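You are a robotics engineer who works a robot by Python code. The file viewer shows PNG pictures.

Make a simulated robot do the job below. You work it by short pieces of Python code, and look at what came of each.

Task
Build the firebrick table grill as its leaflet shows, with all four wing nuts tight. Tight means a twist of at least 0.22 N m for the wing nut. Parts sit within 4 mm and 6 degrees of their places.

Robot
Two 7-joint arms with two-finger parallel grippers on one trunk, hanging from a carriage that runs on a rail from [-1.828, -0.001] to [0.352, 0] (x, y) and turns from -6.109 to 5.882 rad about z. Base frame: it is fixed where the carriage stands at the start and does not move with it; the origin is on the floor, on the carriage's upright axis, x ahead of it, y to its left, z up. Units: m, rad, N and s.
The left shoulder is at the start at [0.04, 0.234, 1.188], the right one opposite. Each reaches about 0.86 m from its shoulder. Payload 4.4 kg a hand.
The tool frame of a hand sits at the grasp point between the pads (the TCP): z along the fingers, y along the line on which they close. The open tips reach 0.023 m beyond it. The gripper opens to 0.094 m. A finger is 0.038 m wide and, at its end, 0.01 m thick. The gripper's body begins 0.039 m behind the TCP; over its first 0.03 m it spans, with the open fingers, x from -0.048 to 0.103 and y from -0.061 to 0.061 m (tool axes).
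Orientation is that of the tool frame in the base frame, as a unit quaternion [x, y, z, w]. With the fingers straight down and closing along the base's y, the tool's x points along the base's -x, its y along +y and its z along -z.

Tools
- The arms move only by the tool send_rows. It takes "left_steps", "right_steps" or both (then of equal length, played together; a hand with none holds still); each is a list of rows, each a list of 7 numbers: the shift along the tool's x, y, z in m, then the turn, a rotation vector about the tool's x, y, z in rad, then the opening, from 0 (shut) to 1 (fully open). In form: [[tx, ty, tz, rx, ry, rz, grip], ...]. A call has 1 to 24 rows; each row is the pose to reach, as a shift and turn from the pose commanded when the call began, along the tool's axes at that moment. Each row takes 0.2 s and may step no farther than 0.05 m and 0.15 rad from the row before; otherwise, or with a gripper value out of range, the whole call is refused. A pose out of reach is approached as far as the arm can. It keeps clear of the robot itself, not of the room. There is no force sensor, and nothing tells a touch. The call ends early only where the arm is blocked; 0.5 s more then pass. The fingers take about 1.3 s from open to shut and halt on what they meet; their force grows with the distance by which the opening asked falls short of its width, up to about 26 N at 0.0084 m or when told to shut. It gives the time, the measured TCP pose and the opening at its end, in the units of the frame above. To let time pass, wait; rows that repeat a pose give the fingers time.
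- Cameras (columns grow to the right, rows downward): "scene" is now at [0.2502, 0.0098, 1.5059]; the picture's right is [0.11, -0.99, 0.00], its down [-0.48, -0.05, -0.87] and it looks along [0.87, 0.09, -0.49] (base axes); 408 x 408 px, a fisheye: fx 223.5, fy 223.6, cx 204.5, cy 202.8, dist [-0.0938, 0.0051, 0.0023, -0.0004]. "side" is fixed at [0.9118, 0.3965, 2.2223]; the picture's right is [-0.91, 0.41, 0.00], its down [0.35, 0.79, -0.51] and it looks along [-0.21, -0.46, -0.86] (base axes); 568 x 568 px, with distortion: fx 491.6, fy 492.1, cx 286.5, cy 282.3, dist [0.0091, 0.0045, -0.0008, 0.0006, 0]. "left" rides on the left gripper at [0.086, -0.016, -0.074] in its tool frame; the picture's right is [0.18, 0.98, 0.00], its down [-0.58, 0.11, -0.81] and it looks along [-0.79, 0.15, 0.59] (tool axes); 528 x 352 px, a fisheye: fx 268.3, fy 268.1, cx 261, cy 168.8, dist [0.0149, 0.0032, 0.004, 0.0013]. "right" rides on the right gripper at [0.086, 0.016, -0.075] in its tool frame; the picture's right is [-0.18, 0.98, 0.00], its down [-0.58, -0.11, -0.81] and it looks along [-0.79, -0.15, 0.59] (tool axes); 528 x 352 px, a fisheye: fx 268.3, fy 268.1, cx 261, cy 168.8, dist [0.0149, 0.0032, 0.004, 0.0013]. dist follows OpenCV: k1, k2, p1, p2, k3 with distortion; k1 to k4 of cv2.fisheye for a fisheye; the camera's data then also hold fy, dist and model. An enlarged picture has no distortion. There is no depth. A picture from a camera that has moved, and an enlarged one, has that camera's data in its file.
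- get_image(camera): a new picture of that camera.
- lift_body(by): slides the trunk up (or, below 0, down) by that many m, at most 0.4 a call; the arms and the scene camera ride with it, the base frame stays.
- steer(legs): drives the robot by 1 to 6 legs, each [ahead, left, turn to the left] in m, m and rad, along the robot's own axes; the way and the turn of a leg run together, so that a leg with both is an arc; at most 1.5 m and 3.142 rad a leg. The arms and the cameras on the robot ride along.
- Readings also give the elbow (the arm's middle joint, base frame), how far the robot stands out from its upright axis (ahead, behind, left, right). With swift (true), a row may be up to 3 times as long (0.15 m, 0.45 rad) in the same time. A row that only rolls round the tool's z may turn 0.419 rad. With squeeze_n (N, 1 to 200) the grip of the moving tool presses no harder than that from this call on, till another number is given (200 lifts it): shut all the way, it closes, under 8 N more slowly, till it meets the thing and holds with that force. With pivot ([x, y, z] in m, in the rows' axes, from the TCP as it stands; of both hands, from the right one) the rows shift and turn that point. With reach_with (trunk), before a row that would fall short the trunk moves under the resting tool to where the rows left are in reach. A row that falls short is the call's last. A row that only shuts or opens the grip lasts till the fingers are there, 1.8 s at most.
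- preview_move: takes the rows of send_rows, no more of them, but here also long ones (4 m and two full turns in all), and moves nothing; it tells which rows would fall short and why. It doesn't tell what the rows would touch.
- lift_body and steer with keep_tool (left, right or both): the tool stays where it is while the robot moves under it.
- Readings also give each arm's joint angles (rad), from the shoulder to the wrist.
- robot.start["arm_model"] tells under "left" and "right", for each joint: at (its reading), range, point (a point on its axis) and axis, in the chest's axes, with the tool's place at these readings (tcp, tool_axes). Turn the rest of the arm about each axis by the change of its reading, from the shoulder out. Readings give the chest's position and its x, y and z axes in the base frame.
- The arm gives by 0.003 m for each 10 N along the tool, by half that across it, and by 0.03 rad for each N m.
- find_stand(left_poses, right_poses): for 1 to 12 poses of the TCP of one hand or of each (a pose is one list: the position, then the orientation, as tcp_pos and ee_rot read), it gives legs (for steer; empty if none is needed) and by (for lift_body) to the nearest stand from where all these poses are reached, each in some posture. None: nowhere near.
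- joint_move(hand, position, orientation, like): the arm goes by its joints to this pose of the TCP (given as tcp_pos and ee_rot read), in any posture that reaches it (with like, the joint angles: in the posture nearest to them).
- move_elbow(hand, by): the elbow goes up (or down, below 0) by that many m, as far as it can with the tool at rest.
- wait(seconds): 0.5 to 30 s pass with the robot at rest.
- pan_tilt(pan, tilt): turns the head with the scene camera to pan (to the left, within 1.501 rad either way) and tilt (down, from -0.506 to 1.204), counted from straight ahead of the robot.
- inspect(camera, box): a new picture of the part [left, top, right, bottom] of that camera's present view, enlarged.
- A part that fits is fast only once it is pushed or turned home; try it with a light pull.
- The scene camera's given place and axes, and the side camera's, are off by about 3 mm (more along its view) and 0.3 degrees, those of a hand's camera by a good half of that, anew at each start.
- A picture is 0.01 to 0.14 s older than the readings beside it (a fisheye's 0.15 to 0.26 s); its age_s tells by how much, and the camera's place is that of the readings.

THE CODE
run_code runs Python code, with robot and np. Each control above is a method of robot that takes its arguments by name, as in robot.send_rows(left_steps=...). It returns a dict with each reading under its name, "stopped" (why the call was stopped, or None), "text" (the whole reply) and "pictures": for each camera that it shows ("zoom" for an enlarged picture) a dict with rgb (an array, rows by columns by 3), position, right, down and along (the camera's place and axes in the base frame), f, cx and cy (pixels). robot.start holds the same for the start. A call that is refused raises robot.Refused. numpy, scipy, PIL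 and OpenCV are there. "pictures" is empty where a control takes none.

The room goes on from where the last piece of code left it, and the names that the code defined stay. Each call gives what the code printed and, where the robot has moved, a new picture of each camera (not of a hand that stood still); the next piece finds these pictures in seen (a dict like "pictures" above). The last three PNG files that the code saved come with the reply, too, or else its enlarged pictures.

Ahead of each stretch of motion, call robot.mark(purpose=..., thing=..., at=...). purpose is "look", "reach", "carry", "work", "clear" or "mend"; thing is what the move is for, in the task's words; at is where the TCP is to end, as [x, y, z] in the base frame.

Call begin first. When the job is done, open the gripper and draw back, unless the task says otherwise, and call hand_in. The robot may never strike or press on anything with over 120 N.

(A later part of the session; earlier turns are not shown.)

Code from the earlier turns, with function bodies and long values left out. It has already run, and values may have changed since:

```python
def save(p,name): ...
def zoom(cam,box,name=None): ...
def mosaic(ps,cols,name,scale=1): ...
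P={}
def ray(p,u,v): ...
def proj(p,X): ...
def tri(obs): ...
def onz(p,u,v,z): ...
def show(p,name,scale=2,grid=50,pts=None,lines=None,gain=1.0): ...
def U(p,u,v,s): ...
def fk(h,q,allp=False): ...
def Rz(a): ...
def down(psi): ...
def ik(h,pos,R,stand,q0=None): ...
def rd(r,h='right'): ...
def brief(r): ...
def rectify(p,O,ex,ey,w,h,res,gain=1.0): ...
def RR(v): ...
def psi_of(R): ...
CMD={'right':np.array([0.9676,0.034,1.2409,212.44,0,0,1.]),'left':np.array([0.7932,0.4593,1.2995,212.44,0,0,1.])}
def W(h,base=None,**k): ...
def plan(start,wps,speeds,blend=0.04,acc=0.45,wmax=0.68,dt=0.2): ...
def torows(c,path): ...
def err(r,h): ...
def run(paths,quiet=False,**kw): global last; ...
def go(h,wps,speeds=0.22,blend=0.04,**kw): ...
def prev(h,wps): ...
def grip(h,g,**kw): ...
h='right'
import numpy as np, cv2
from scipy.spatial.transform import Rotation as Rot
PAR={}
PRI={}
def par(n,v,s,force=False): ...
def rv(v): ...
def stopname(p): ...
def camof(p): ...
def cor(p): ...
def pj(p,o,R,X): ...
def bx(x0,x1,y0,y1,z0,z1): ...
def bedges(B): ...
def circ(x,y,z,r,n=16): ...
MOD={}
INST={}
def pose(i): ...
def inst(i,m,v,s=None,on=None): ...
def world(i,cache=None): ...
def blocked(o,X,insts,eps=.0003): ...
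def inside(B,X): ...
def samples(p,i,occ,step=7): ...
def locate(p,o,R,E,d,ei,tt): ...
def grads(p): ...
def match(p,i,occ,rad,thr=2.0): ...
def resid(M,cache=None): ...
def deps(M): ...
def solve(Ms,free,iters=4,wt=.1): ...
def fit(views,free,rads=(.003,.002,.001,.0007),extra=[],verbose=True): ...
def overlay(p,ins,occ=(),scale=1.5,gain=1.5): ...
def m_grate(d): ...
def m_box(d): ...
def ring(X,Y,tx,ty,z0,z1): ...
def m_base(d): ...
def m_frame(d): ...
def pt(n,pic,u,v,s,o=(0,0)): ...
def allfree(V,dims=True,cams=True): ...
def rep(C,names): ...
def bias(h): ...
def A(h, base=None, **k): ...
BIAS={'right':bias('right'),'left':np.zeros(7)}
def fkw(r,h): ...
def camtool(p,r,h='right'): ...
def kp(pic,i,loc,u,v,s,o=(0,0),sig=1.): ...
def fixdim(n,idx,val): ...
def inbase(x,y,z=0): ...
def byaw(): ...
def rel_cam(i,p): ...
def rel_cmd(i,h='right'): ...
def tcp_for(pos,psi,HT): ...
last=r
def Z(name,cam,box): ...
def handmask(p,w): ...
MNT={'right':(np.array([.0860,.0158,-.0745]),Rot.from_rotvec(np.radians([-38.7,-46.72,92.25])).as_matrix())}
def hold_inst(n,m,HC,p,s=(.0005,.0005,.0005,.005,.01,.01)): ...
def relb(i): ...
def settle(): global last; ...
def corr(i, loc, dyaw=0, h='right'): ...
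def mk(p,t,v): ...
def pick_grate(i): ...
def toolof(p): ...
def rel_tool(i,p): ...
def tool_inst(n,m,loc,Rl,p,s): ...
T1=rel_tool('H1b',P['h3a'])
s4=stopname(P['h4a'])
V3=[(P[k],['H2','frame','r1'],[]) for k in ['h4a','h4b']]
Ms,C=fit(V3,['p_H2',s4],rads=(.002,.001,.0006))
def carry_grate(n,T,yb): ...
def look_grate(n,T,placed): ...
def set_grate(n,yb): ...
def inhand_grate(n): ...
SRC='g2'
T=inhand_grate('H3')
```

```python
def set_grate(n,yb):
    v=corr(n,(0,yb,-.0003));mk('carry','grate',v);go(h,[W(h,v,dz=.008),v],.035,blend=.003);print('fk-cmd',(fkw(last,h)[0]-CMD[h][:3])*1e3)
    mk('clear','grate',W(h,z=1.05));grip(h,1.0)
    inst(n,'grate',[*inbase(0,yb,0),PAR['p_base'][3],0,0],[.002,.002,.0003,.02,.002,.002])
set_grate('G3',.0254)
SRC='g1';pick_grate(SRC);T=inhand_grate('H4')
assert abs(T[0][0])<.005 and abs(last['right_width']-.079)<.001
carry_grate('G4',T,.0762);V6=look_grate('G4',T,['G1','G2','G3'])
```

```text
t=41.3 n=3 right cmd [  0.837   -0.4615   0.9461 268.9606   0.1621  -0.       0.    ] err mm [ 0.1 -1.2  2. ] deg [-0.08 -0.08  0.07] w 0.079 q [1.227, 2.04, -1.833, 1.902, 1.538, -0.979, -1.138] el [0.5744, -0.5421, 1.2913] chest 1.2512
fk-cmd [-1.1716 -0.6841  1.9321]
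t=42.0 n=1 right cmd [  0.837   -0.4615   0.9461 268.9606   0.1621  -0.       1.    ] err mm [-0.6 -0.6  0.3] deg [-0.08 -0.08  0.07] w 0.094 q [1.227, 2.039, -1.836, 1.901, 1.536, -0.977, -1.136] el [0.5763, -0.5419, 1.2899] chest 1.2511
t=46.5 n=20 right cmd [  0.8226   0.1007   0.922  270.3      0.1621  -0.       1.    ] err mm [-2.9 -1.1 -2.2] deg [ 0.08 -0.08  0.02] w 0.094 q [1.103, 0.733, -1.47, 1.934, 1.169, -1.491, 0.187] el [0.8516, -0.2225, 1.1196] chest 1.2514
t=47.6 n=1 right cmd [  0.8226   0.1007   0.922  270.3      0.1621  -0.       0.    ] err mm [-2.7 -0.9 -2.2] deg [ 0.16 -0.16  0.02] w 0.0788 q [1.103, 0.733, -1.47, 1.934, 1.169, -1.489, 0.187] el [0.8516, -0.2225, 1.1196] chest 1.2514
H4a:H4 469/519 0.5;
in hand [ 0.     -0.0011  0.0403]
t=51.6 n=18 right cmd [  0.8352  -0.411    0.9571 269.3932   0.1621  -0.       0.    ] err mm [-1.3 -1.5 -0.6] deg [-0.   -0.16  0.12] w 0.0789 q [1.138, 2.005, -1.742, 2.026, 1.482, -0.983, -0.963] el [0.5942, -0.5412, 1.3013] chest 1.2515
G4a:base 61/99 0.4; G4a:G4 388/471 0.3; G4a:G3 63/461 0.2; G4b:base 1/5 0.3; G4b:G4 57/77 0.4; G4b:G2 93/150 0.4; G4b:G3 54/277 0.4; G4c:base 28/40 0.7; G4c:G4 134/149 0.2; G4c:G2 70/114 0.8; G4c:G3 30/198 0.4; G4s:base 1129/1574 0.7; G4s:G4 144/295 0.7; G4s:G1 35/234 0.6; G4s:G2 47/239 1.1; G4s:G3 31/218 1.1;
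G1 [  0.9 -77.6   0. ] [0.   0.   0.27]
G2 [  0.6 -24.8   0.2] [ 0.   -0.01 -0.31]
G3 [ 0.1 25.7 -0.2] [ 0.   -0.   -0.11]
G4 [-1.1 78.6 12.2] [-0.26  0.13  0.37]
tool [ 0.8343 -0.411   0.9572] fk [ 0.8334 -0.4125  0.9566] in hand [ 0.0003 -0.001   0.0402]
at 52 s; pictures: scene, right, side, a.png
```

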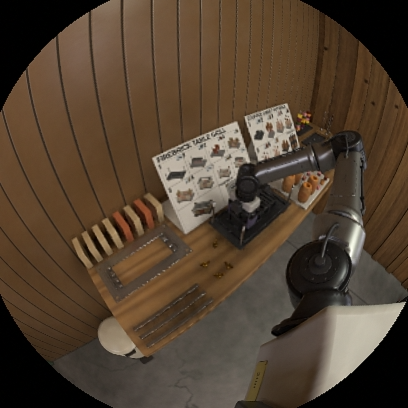

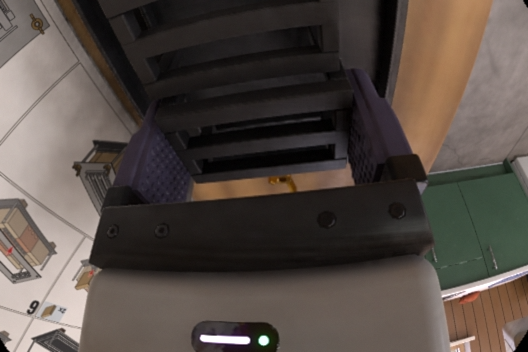

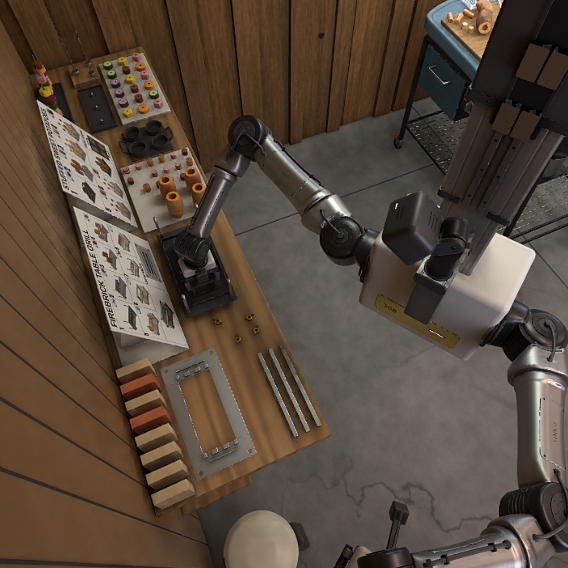

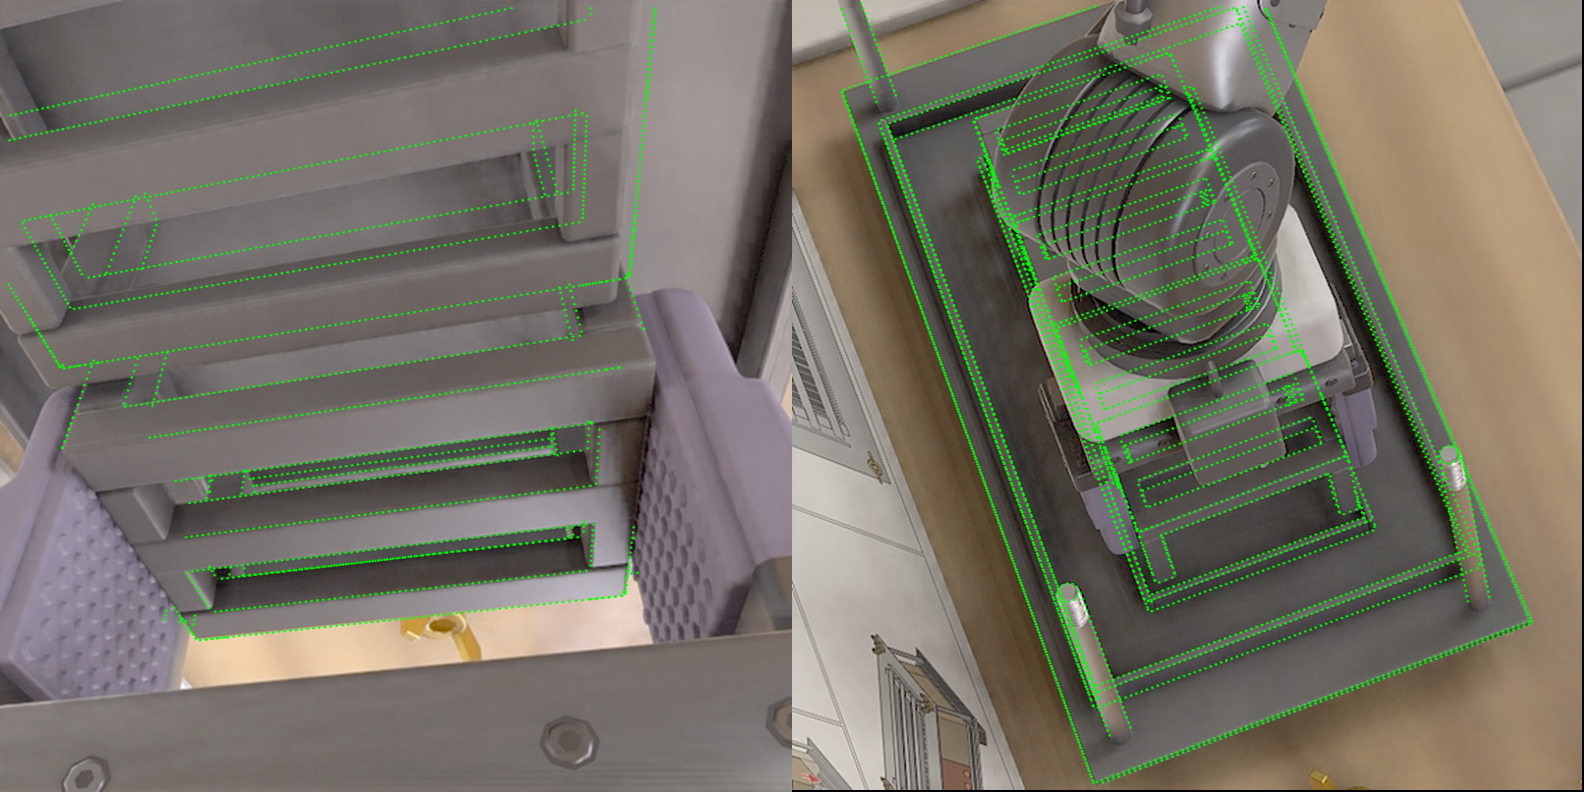

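```python
Z('G4sc','scene',[212,180,288,256])
E=[kp('G4a','G3',lambda d,a=a:[a*d[0]/2,d[1]/2,d[2]],u,v,1.5,sig=2.) for a,u,v in [(1,50,389),(-1,616,300)]]
PRI['p_G3'][1][:2]=.004
solve(E,['p_G3']);print(relb('G3'))
s=stopname(P['G4a'])
V=[(P[k],['base','G1','G2','G3','G4'],[]) for k in ['G4a','G4b','G4c','G4s','G4sc']]
fit(V,[s,stopname(P['G4sc']),'p_G4','p_G3','p_G2'],rads=(.0015,.001,.0006))
for g in ['G2','G3','G4']: print(g,np.round(relb(g)[0]*1e3,1),np.round(relb(g)[1],2))
print(toolof(P['G4a'])[0])
mosaic([overlay(P[k],['base','G1','G2','G3','G4'],gain=2,scale=792/P[k]['rgb'].shape[0]) for k in ['G4a','G4b','G4c','G4sc']],2,'a.png')
```

```text
(array([0.0021, 0.0281, 0.0003]), array([ 0.0148, -0.0107, -0.1865]))
G4a:base 60/96 0.3; G4a:G3 424/469 0.4; G4a:G4 387/461 0.3; G4b:base 1/4 0.5; G4b:G2 100/151 0.2; G4b:G3 246/295 0.5; G4b:G4 55/71 0.4; G4c:base 36/39 1.1; G4c:G2 84/110 1.0; G4c:G3 166/192 0.5; G4c:G4 136/147 0.2; G4s:base 1130/1588 0.7; G4s:G1 34/234 0.7; G4s:G2 45/236 0.9; G4s:G3 19/224 1.3; G4s:G4 152/295 0.9; G4sc:base 586/869 0.4; G4sc:G1 129/155 0.4; G4sc:G2 85/163 0.9; G4sc:G3 42/141 1.0; G4sc:G4 90/193 0.9;
G2 [  0.7 -24.8   0.1] [-0.02  0.02 -0.32]
G3 [ 2.2 27.7  0.6] [0.01 0.01 0.1 ]
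G4 [-1.4 78.4 12. ] [-0.29  0.16  0.46]
[ 0.834  -0.4111  0.9568]
at 52 s; pictures: a.png
```

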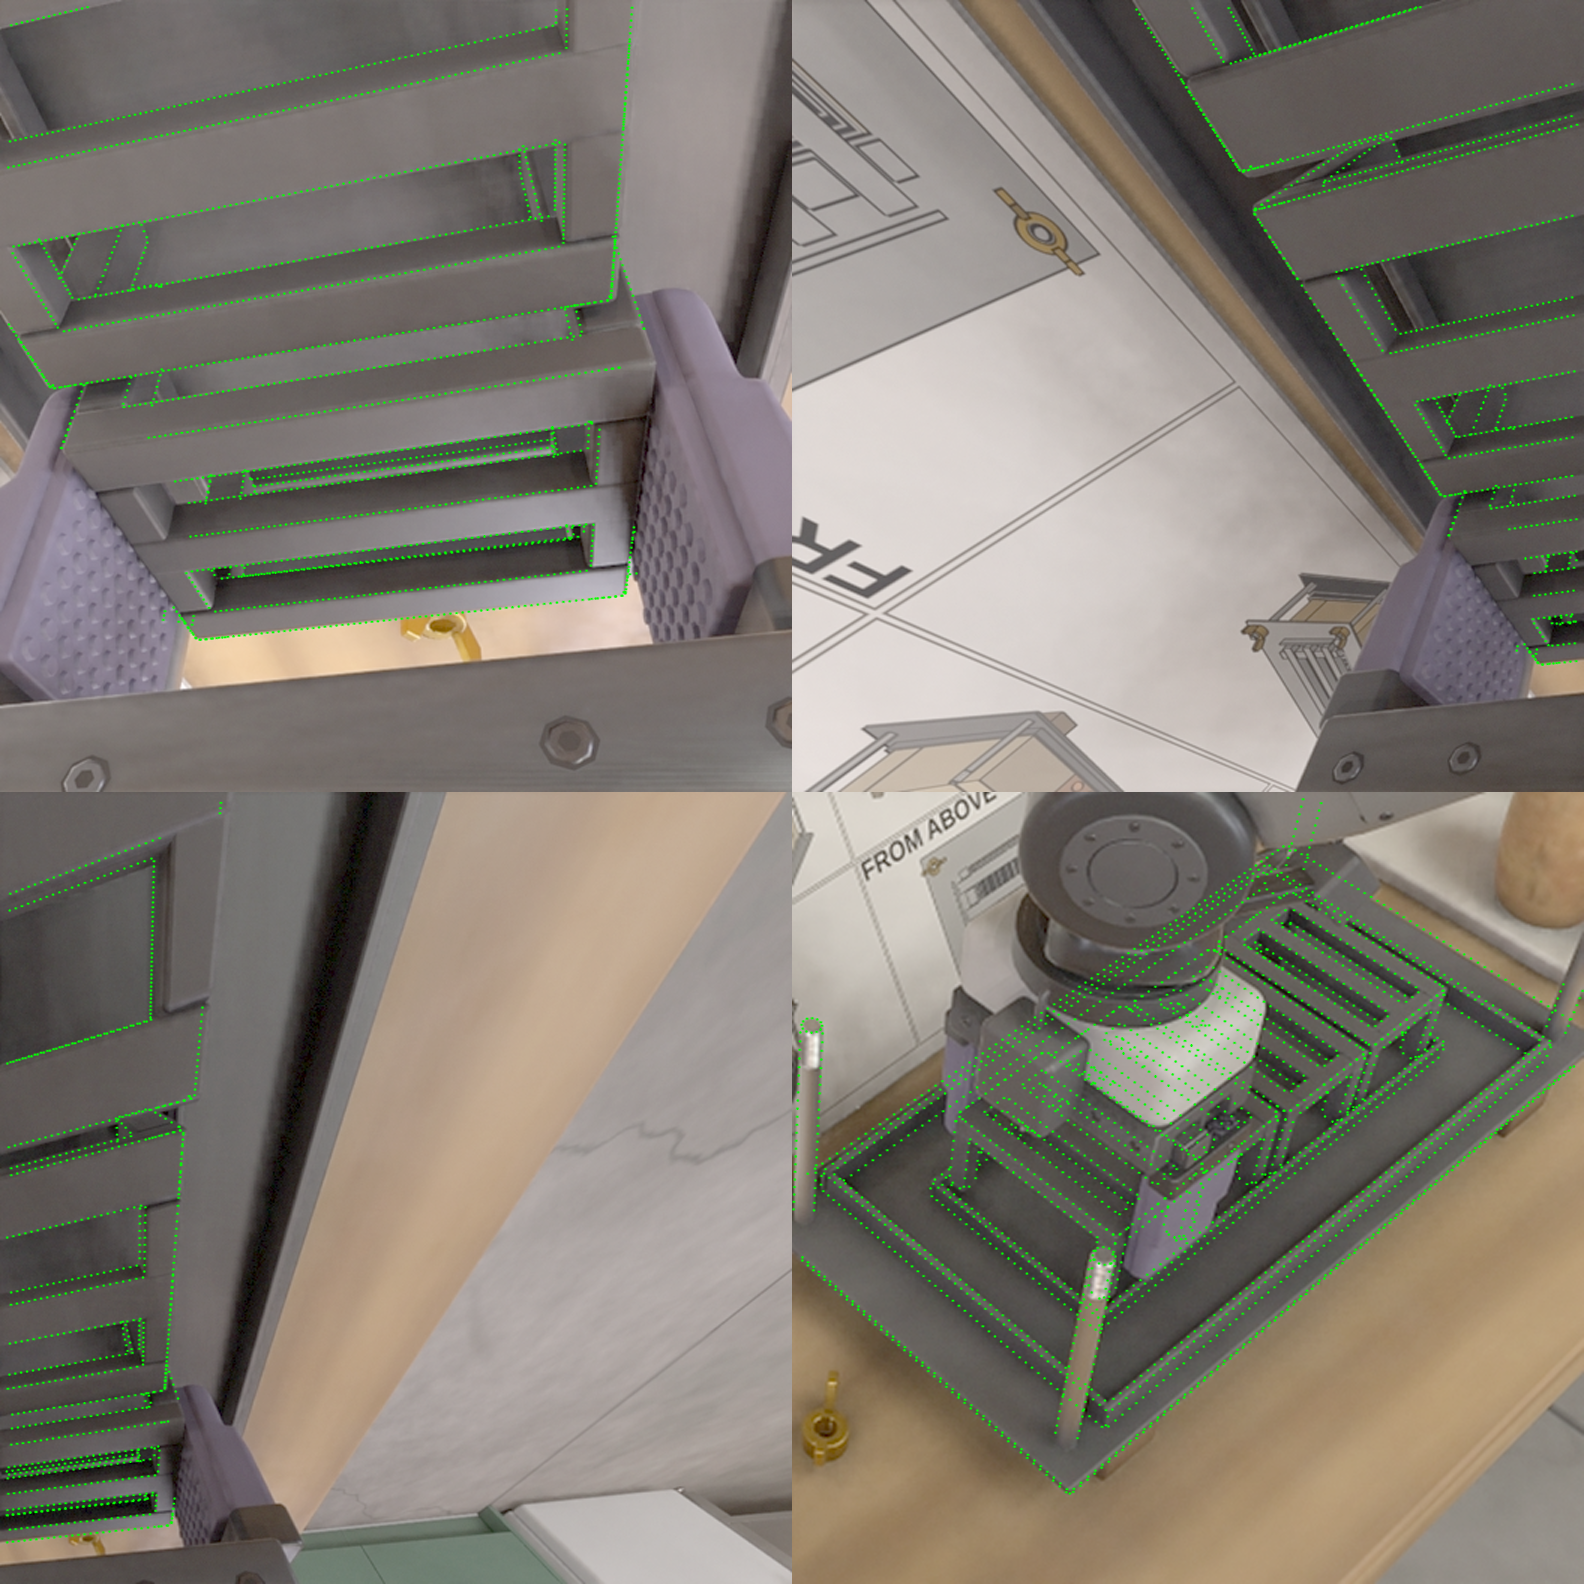

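```python
def fke(h='right'): return np.round((fkw(last,h)[0]-CMD[h][:3])*1e3,1)
v=corr('G4',(-.0006,.0778,.0015));v2=corr('G4',(-.0006,.0750,.0003));mk('carry','grate',v2)
go(h,[v,v2],[.035,.015],blend=.001);settle();print(fke())
Z('G4d','right',[150,0,380,230]);Z('G4e','right',[0,0,220,200]);Z('G4f','right',[310,0,528,200]);Z('G4t','side',[150,225,244,319]);Z('G4sd','scene',[212,180,288,256])
def subdiv(d,L=.04):
    E=d['E'];n=np.maximum(1,np.ceil(np.linalg.norm(E[:,1]-E[:,0],axis=1)/L)).astype(int) if 'n' not in subdiv.__dict__ else subdiv.n
    subdiv.n=n;ix=np.repeat(np.arange(len(E)),n);k=np.concatenate([np.arange(a) for a in n]);t=np.stack([k,k+1],1)/n[ix][:,None]
    return dict(B=d['B'],E=E[ix,0][:,None]+t[...,None]*(E[ix,1]-E[ix,0])[:,None],nb=int((ix<d['nb']).sum()),rad=d['rad'][ix])
MOD['base']=lambda d:subdiv(m_base(d))
s=stopname(P['G4d']);PRI[s]=(np.zeros(6),np.array([.0012]*3+[.003]*3))
fit([(P[k],['base'],['G1','G2','G3','G4']) for k in ['G4d','G4e','G4f']],[s],rads=(.002,.001),verbose=False)
T=rel_tool('G4',P['G4a']);tool_inst('G4','grate',T[0],T[1],P['G4d'],[.002,.002,.002,.01,.01,.01])
PAR['p_G3'][1]-=.0015
V=[(P[k],['base','G1','G2','G3','G4'],[]) for k in ['G4d','G4e','G4f','G4t','G4sd']]
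fit(V,[s,stopname(P['G4sd']),'p_G4','p_G3','p_G2'],rads=(.002,.001,.0006),verbose=False)
for g in ['G2','G3','G4']: print(g,np.round(relb(g)[0]*1e3,1),np.round(relb(g)[1],2))
print((toolof(P['G4d'])[0]-CMD[h][:3])*1e3)
mosaic([overlay(P[k],['base','G1','G2','G3','G4'],gain=2,scale=792/P[k]['rgb'].shape[0]) for k in ['G4d','G4e']],2,'a.png')
```

```text
t=53.1 n=3 right cmd [  0.836   -0.4145   0.9454 268.9314   0.1621  -0.       0.    ] err mm [-1.   0.3  1.5] deg [-0.08 -0.08  0.1 ] w 0.0789 q [1.131, 1.988, -1.765, 2.007, 1.475, -0.953, -0.955] el [0.5993, -0.5371, 1.2999] chest 1.2516
[-0.9 -0.   1. ]
G2 [  0.5 -25.1   0.3] [ 0.01  0.02 -0.37]
G3 [ 2.1 27.1  0.9] [ 0.   -0.    0.05]
G4 [ 0.3 76.   1.7] [-0.42 -0.06 -0.08]
[-0.5118  0.9281  1.1231]
at 54 s; pictures: scene, right, side, a.png
```

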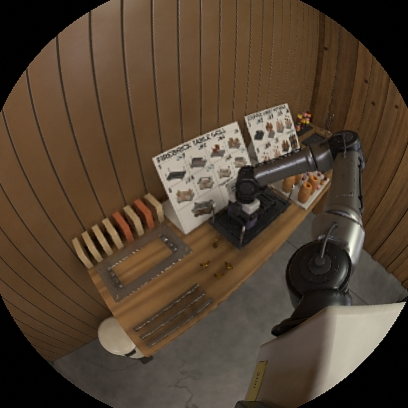

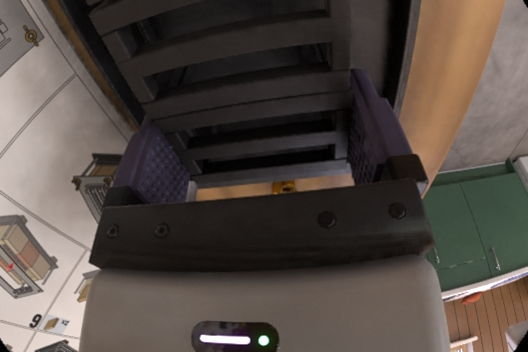

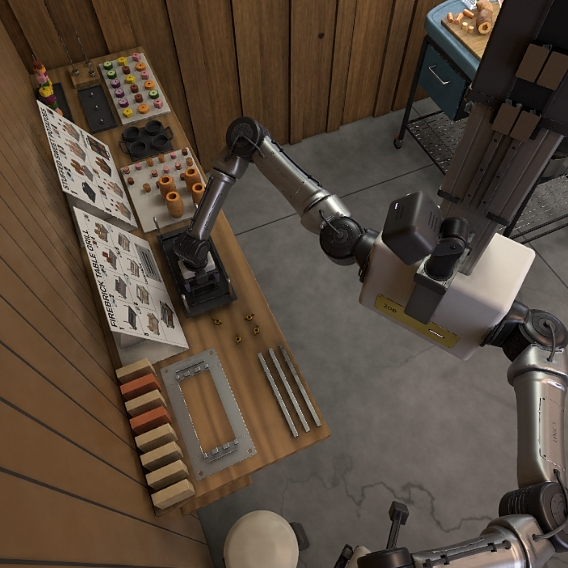

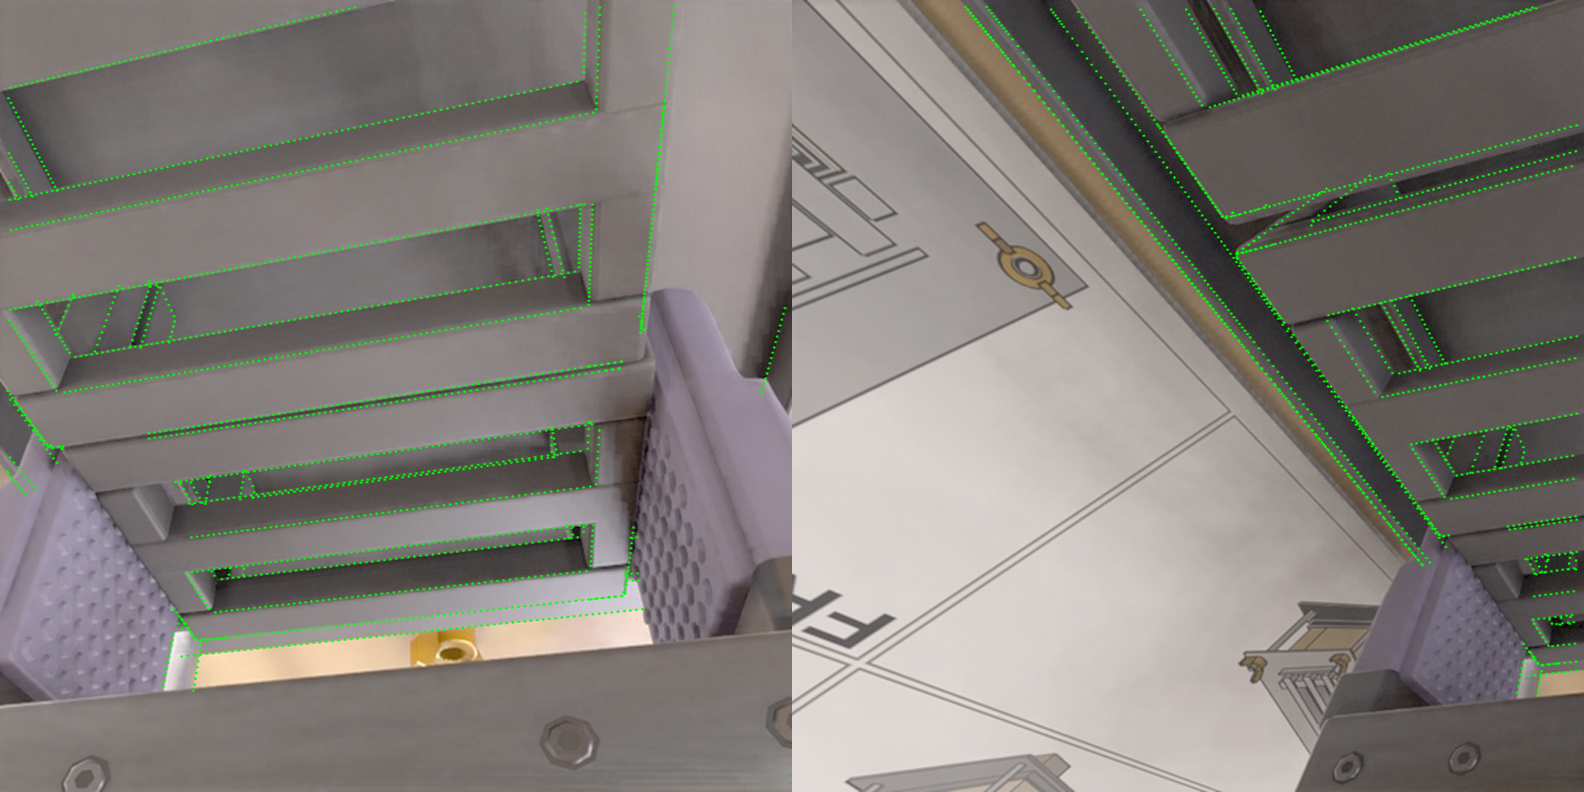

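```python
t0,R0=toolof(P['G4d'])
def toolbox(B,t,R):
    E=bedges([B])@R.T+t;return [(a,b) for a,b in E]
Z('bx1','scene',[222,195,262,235]);Z('bx2','side',[165,235,225,295])
L=toolbox(bx(-.062,-.03,-.017,.017,-.097,-.064),t0,R0)
mosaic([show(cor(P['bx1']),None,2,lines=L,gain=1.6),show(cor(P['bx2']),None,1.43,lines=L,gain=1.6)],2,'a.png')
Z('wl','side',[110,400,204,494]);Z('wl2','scene',[65,185,165,285])
L=[([x,-.22,.88],[x,.15,.88]) for x in (1.16,1.17)]
mosaic([show(cor(P['wl']),None,1.43,lines=L,gain=2),show(cor(P['sc1']),None,2,lines=L,gain=2)],2,'b.png')
```

```text
at 54 s; pictures: a.png, b.png
```

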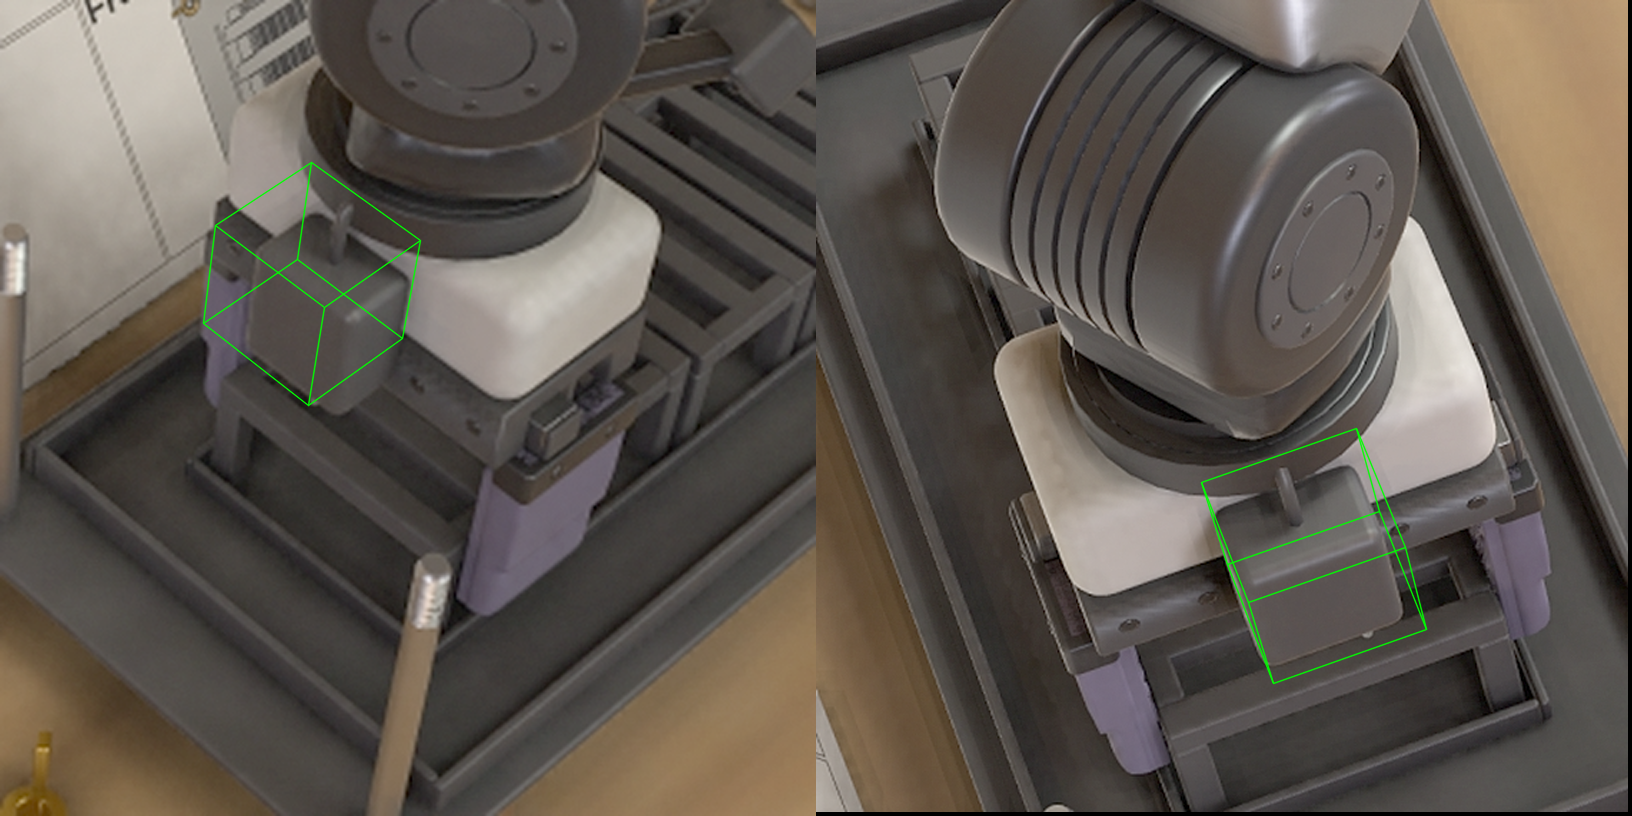

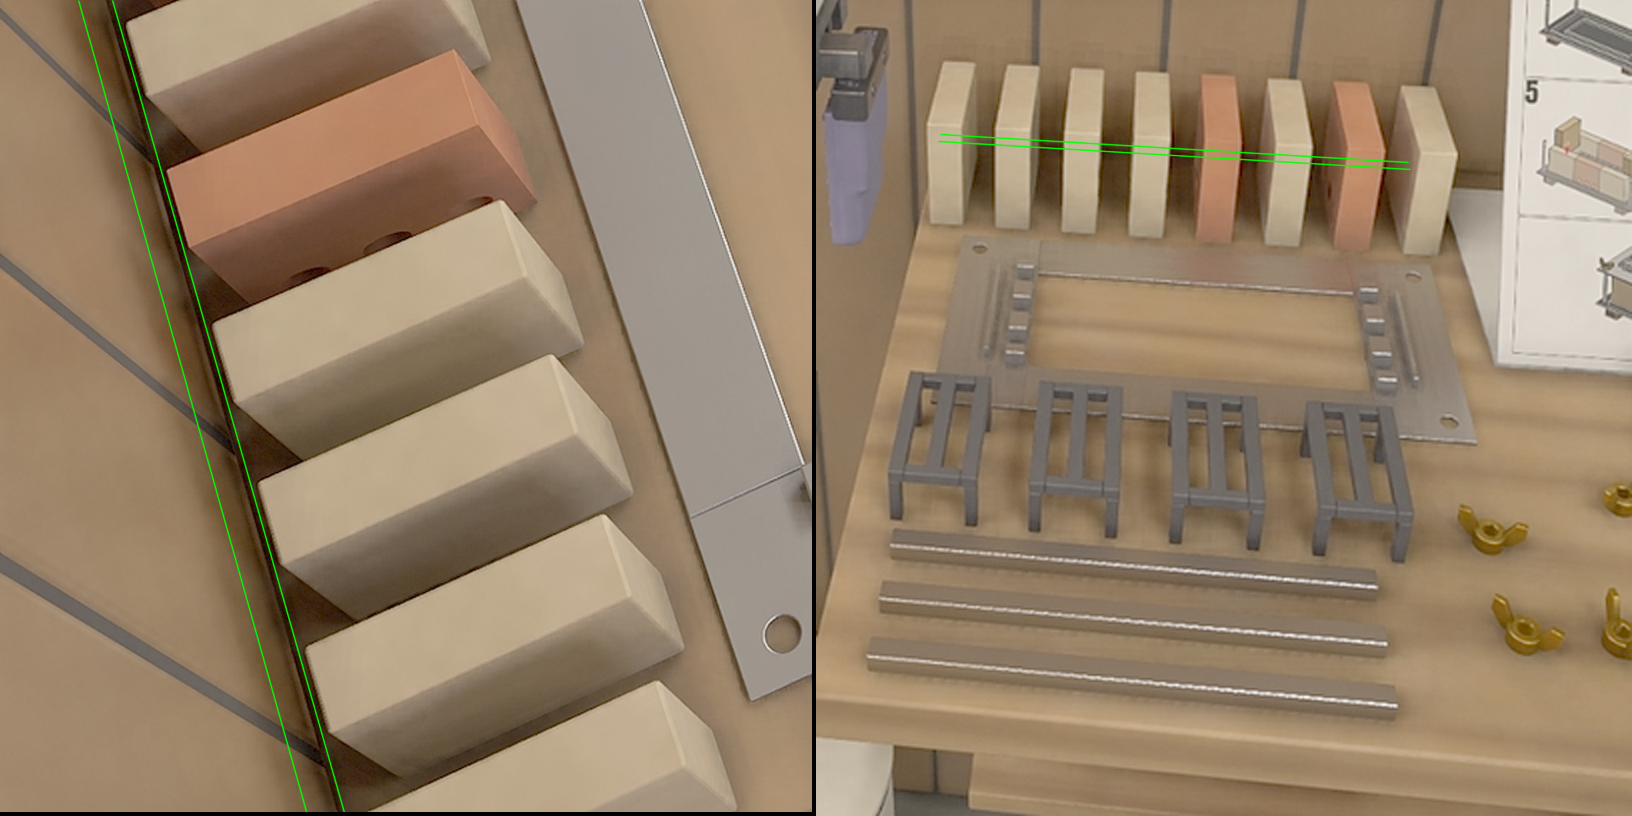

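```python
def tri2(o1,o2):
    (a,d),(b,e)=ray(*o1),ray(*o2);s=np.linalg.solve(np.stack([d[:2],-e[:2]],1),(b-a)[:2]);return (a+s[0]*d)[:2]
for sc,sd in [((1036,10),(60,594)),((1169,10),(60,307)),((1301,10),(60,68))]:
    print(tri2(U(cor(P['sc1']),sc[0]-816,sc[1],2),U(cor(P['wl']),*sd,1.43)))
for a,b in [((352,316),(1376,535)),((470,42),(1330,252))]:
    X,e=tri([U(cor(P['bx1']),*a,2),U(cor(P['bx2']),b[0]-816,b[1],1.43)]);print(R0.T@(X-t0),e)
stand=(.3465,.566,1.25)
for k,y in [('b7',-.162),('b5',-.065),('b1',.13)]:
    for z in (.962,1.08):
        q,e=ik('right',[1.088,y,z],down(180),stand,np.array([1.2,1.2,-1.4,1.4,1.4,-1.4,.7]));pts=fk('right',q,True)[2]@Rz(.566).T+[.3465,0,1.25];d=pts[5]-pts[3]
        print(k,np.round(q,2),round(e,3),'forearm dir',np.degrees(np.arctan2(d[1],d[0])),pts[3])
```

```text
[1.1645 0.0737]
[ 1.1663 -0.0259]
[ 1.1651 -0.1226]
[-0.0461  0.0135 -0.0802] [0.1, 0.1]
[-0.0307  0.021  -0.1611] [0.2, 0.2]
b7 [ 1.2   1.12 -1.38  1.3   1.46 -1.39  0.74] 0.0 forearm dir 36.78562984714181 [ 0.8309 -0.3542  1.1865]
b7 [ 1.38  1.17 -1.32  1.37  1.48 -1.63  0.76] 0.0 forearm dir 38.08815176257061 [ 0.8309 -0.3634  1.2248]
b5 [ 1.24  0.94 -1.39  1.24  1.41 -1.43  0.87] 0.0 forearm dir 44.168643442730556 [ 0.8563 -0.29    1.1752]
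b5 [ 1.42  0.98 -1.34  1.32  1.46 -1.65  0.89] 0.0 forearm dir 45.729125731522984 [ 0.8602 -0.2986  1.2212]
b1 [ 1.32  0.45 -1.41  0.8   1.38 -1.45  0.91] 0.0 forearm dir 46.78175639276285 [ 0.8662 -0.106   1.169 ]
b1 [ 1.49  0.49 -1.39  0.9   1.42 -1.63  0.96] 0.0 forearm dir 49.684480425281656 [ 0.8766 -0.119   1.2262]
at 54 s; pictures: none, as the robot has not moved
```

```python
TLc=tri([U(cor(P['sc2']),107,26,3),U(cor(P['sd3']),425,840,2)])[0];TRc=tri([U(cor(P['sc2']),660,45,3),U(cor(P['sd3']),198,97,2)])[0];BLc=tri([U(cor(P['sc2']),92,396,3),U(cor(P['sd3']),888,945,2)])[0]
print(TLc,TRc,BLc)
def boxpts(B,st=.008):
    B=np.array(B);g=[np.linspace(B[0,i],B[1,i],max(2,int(np.ceil((B[1,i]-B[0,i])/st))+1)) for i in range(3)]
    X=np.stack(np.meshgrid(*g,indexing='ij'),-1).reshape(-1,3);return X[((X==B[0])|(X==B[1])).any(1)]
def handpts(hn,w):
    s=1 if hn=='right' else -1
    Bs={'body':[bx(-.027,.027,-.05,.05,-.092,-.039),bx(-.05,-.027,-.016,.016,-.084,-.048),bx(-.035,.035,-.035,.035,-.125,-.092)],
        'cam':[bx(.068,.104,s*-.004,s*.036,-.10,-.055),bx(.03,.07,s*-.002,s*.02,-.11,-.08)],
        'fing':[bx(-.019,.019,u*w/2,u*(w/2+.014),-.045,.0) for u in (-1,1)]+[bx(-.014,.014,u*w/2,u*(w/2+.0105),0,.023) for u in (-1,1)]}
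    return {k:np.concatenate([boxpts(B) for B in v]) for k,v in Bs.items()}
def obst(names):
    O={'wall':(np.zeros(3),np.eye(3),[bx(1.165,2,-2,2,0,3)]),'table':(np.zeros(3),np.eye(3),[bx(.668,1.16,-1.6,.158,.8,.88)])}
    e2=(TLc-BLc);L=np.linalg.norm(e2);e2/=L;e1=np.array([0,-1.,0]);O['leaf']=(np.array([BLc[0],-.237,BLc[2]]),np.stack([e1,e2,np.cross(e1,e2)],1),[bx(0,.42,0,L,-.004,.001)])
    for i in names:
        t,R=pose(i);B=list(MOD[INST[i]['m']](PAR['d_'+INST[i]['m']])['B'])
        if i=='base': B+=[bx(a*.068-.004,a*.068+.004,b*.1513-.004,b*.1513+.004,0,.107) for a in(-1,1) for b in(-1,1)]
        O[i]=(t,R,B)
    return O
def bdist(X,o):
    t,R,B=o;B=np.array(B);Y=(X-t)@R;d=np.maximum(B[None,:,0]-Y[:,None],Y[:,None]-B[None,:,1])
    return (np.linalg.norm(np.maximum(d,0),axis=2)+np.minimum(d.max(2),0)).min()
def stand_now():
    a=np.array(last['chest axes'][0]);return (last['chest position'][0],np.arctan2(a[1],a[0]),last['chest position'][2])
def check(hn,path,names,held=None,lim=.02,stand=None,q=None,w=None):
    O=obst(names);res={};st=stand or stand_now();q=np.array(last[hn+'_joint angles']) if q is None else q;emax=0
    for j,v in enumerate(path):
        v=v+BIAS[hn];R=RR(v);S={k:(X@R.T+v[:3],0) for k,X in handpts(hn,w or max(v[6]*.094,held[3] if held else 0)).items()}
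        if held:
            m,tl,Rl,_=held;S['held']=((np.concatenate([boxpts(B,.012) for B in MOD[m](PAR['d_'+m])['B']])@Rl.T+tl)@R.T+v[:3],0)
        q,e=ik(hn,v[:3],R,st,q);emax=max(emax,e);pts=fk(hn,q,True)[2]@Rz(st[1]).T+[st[0],0,st[2]]
        S['wrist']=(pts[5][None],.057);S['fore']=(np.linspace(pts[5],pts[4],8),.042);S['elbow']=(np.linspace(pts[4],pts[3],3),.06)
        for k,(X,r) in S.items():
            for n,o in O.items():
                d=bdist(X,o)-r
                if d<res.get((k,n),(9,))[0]: res[(k,n)]=(d,j)
    print('ikerr %.3f'%emax,'q',np.round(q,2),'n',len(path),['%s-%s %.0f@%d'%(k[0],k[1],d*1e3,j) for k,(d,j) in res.items() if d<lim])
    return q
v=W(h,dy=-.0009,dz=-.0014);mk('carry','grate',v);go(h,[v],.02)
mk('clear','grate',W(h,z=1.05));grip(h,1.0)
GP=.038/.094
TAB=[f'b{k}' for k in range(1,9)]
tb=pose('b5')[0];v=A(h,p=[1.0925,tb[1],1.012],psi=180,g=GP)
wp=[A(h,z=1.07),A(h,p=[.90,-.20,1.07],psi=222,g=.7),W(h,v,z=1.07),v];path=plan(CMD[h],wp,[.2,.24,.24,.13],[.05,.1,.045])
check(h,path,TAB+['base','frame']);prev(h,wp)
```

```text
[ 1.0939 -0.237   1.1447] [ 1.0971 -0.6583  1.1462] [ 0.9442 -0.2406  0.8815]
t=54.0 n=1 right cmd [  0.836   -0.4154   0.944  268.9314   0.1621  -0.       0.    ] err mm [-0.8  0.8  2.9] deg [-0.08 -0.08  0.1 ] w 0.0788 q [1.129, 1.988, -1.765, 2.005, 1.475, -0.953, -0.956] el [0.5993, -0.5371, 1.2999] chest 1.2515
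t=55.0 n=1 right cmd [  0.836   -0.4154   0.944  268.9314   0.1621  -0.       1.    ] err mm [-0.5  0.4 -1.8] deg [-0.08 -0.08 -0.07] w 0.0938 q [1.129, 1.984, -1.773, 2.0, 1.473, -0.944, -0.958] el [0.6, -0.539, 1.2991] chest 1.2514
ikerr 0.000 q [ 1.25  0.94 -1.27  1.26  1.38 -1.56  0.86] n 18 ['fing-base 17@0', 'wrist-wall 16@17']
every row is in reach
at 55 s; pictures: scene, right, side
```

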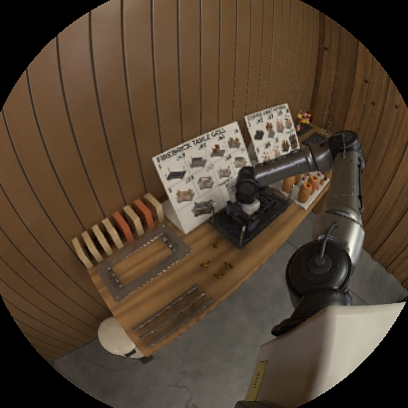

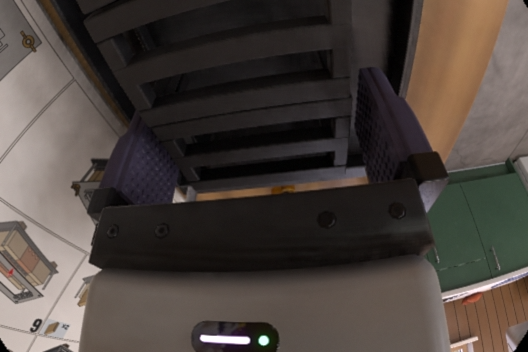

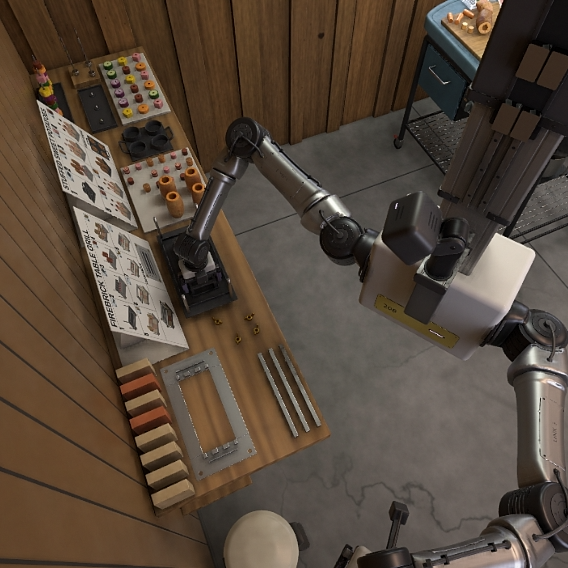

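```python
mk('reach','red brick',W(h,v,z=.9645))
run({h:path});settle();print(fke())
for k,b in zip('abc',[[150,0,380,230],[0,0,220,200],[310,0,528,200]]): Z('k1'+k,'right',b)
Z('k1s','side',[150,225,244,319]);Z('k1c2','scene',[208,180,288,260])
s=stopname(P['k1a']);PRI[s]=(np.zeros(6),np.array([.0012]*3+[.003]*3))
V7=[(P['k1'+k],TAB+['frame'],[]) for k in 'abc']
fit(V7,[s],rads=(.003,.002,.001,.0006),verbose=False);print((toolof(P['k1a'])[0]-CMD[h][:3])*1e3,PAR[s]*1e3)
GG=['G1','G2','G3','G4'];inst('G4','grate',[*inbase(0,.0755,0),PAR['p_base'][3],0,0],[.002,.002,.0003,.02,.002,.002])
V8=[(P[k],['base']+GG,[]) for k in ['k1s','k1c2']]
fit(V8,['p_'+g for g in GG]+[stopname(P['k1c2'])],rads=(.002,.001,.0006),verbose=False)
for g in GG: print(g,np.round(relb(g)[0]*1e3,1),np.round(relb(g)[1],2))
mosaic([overlay(P[k],TAB+['frame']) for k in ['k1a','k1b']]+[overlay(P[k],['base']+GG,gain=2,scale=792/P[k]['rgb'].shape[0]) for k in ['k1s','k1c2']],2,'a.png')
```

```text
t=59.0 n=18 right cmd [  1.0925  -0.0646   1.012  180.3      0.1621  -0.       0.4043] err mm [ 0.2 -0.1  0.6] deg [-0.16 -0.    0.39] w 0.0386 q [1.232, 0.939, -1.23, 1.269, 1.363, -1.573, 0.852] el [0.8567, -0.2902, 1.1771] chest 1.2515
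[-2.2  0.4 -0.7]
[ 0.4522  1.1439 -0.2969] [ 0.7188  0.529   0.5811 -2.8534 -0.654  -0.5028]
G1 [ -0.3 -77.8   0.1] [-0.   0.   0.2]
G2 [  0.4 -25.3   0. ] [0.   0.01 0.27]
G3 [ 3.  25.7  0. ] [0.   0.   0.06]
G4 [ 0.3 75.7  0. ] [ 0.   -0.   -0.25]
at 60 s; pictures: scene, right, side, a.png
```

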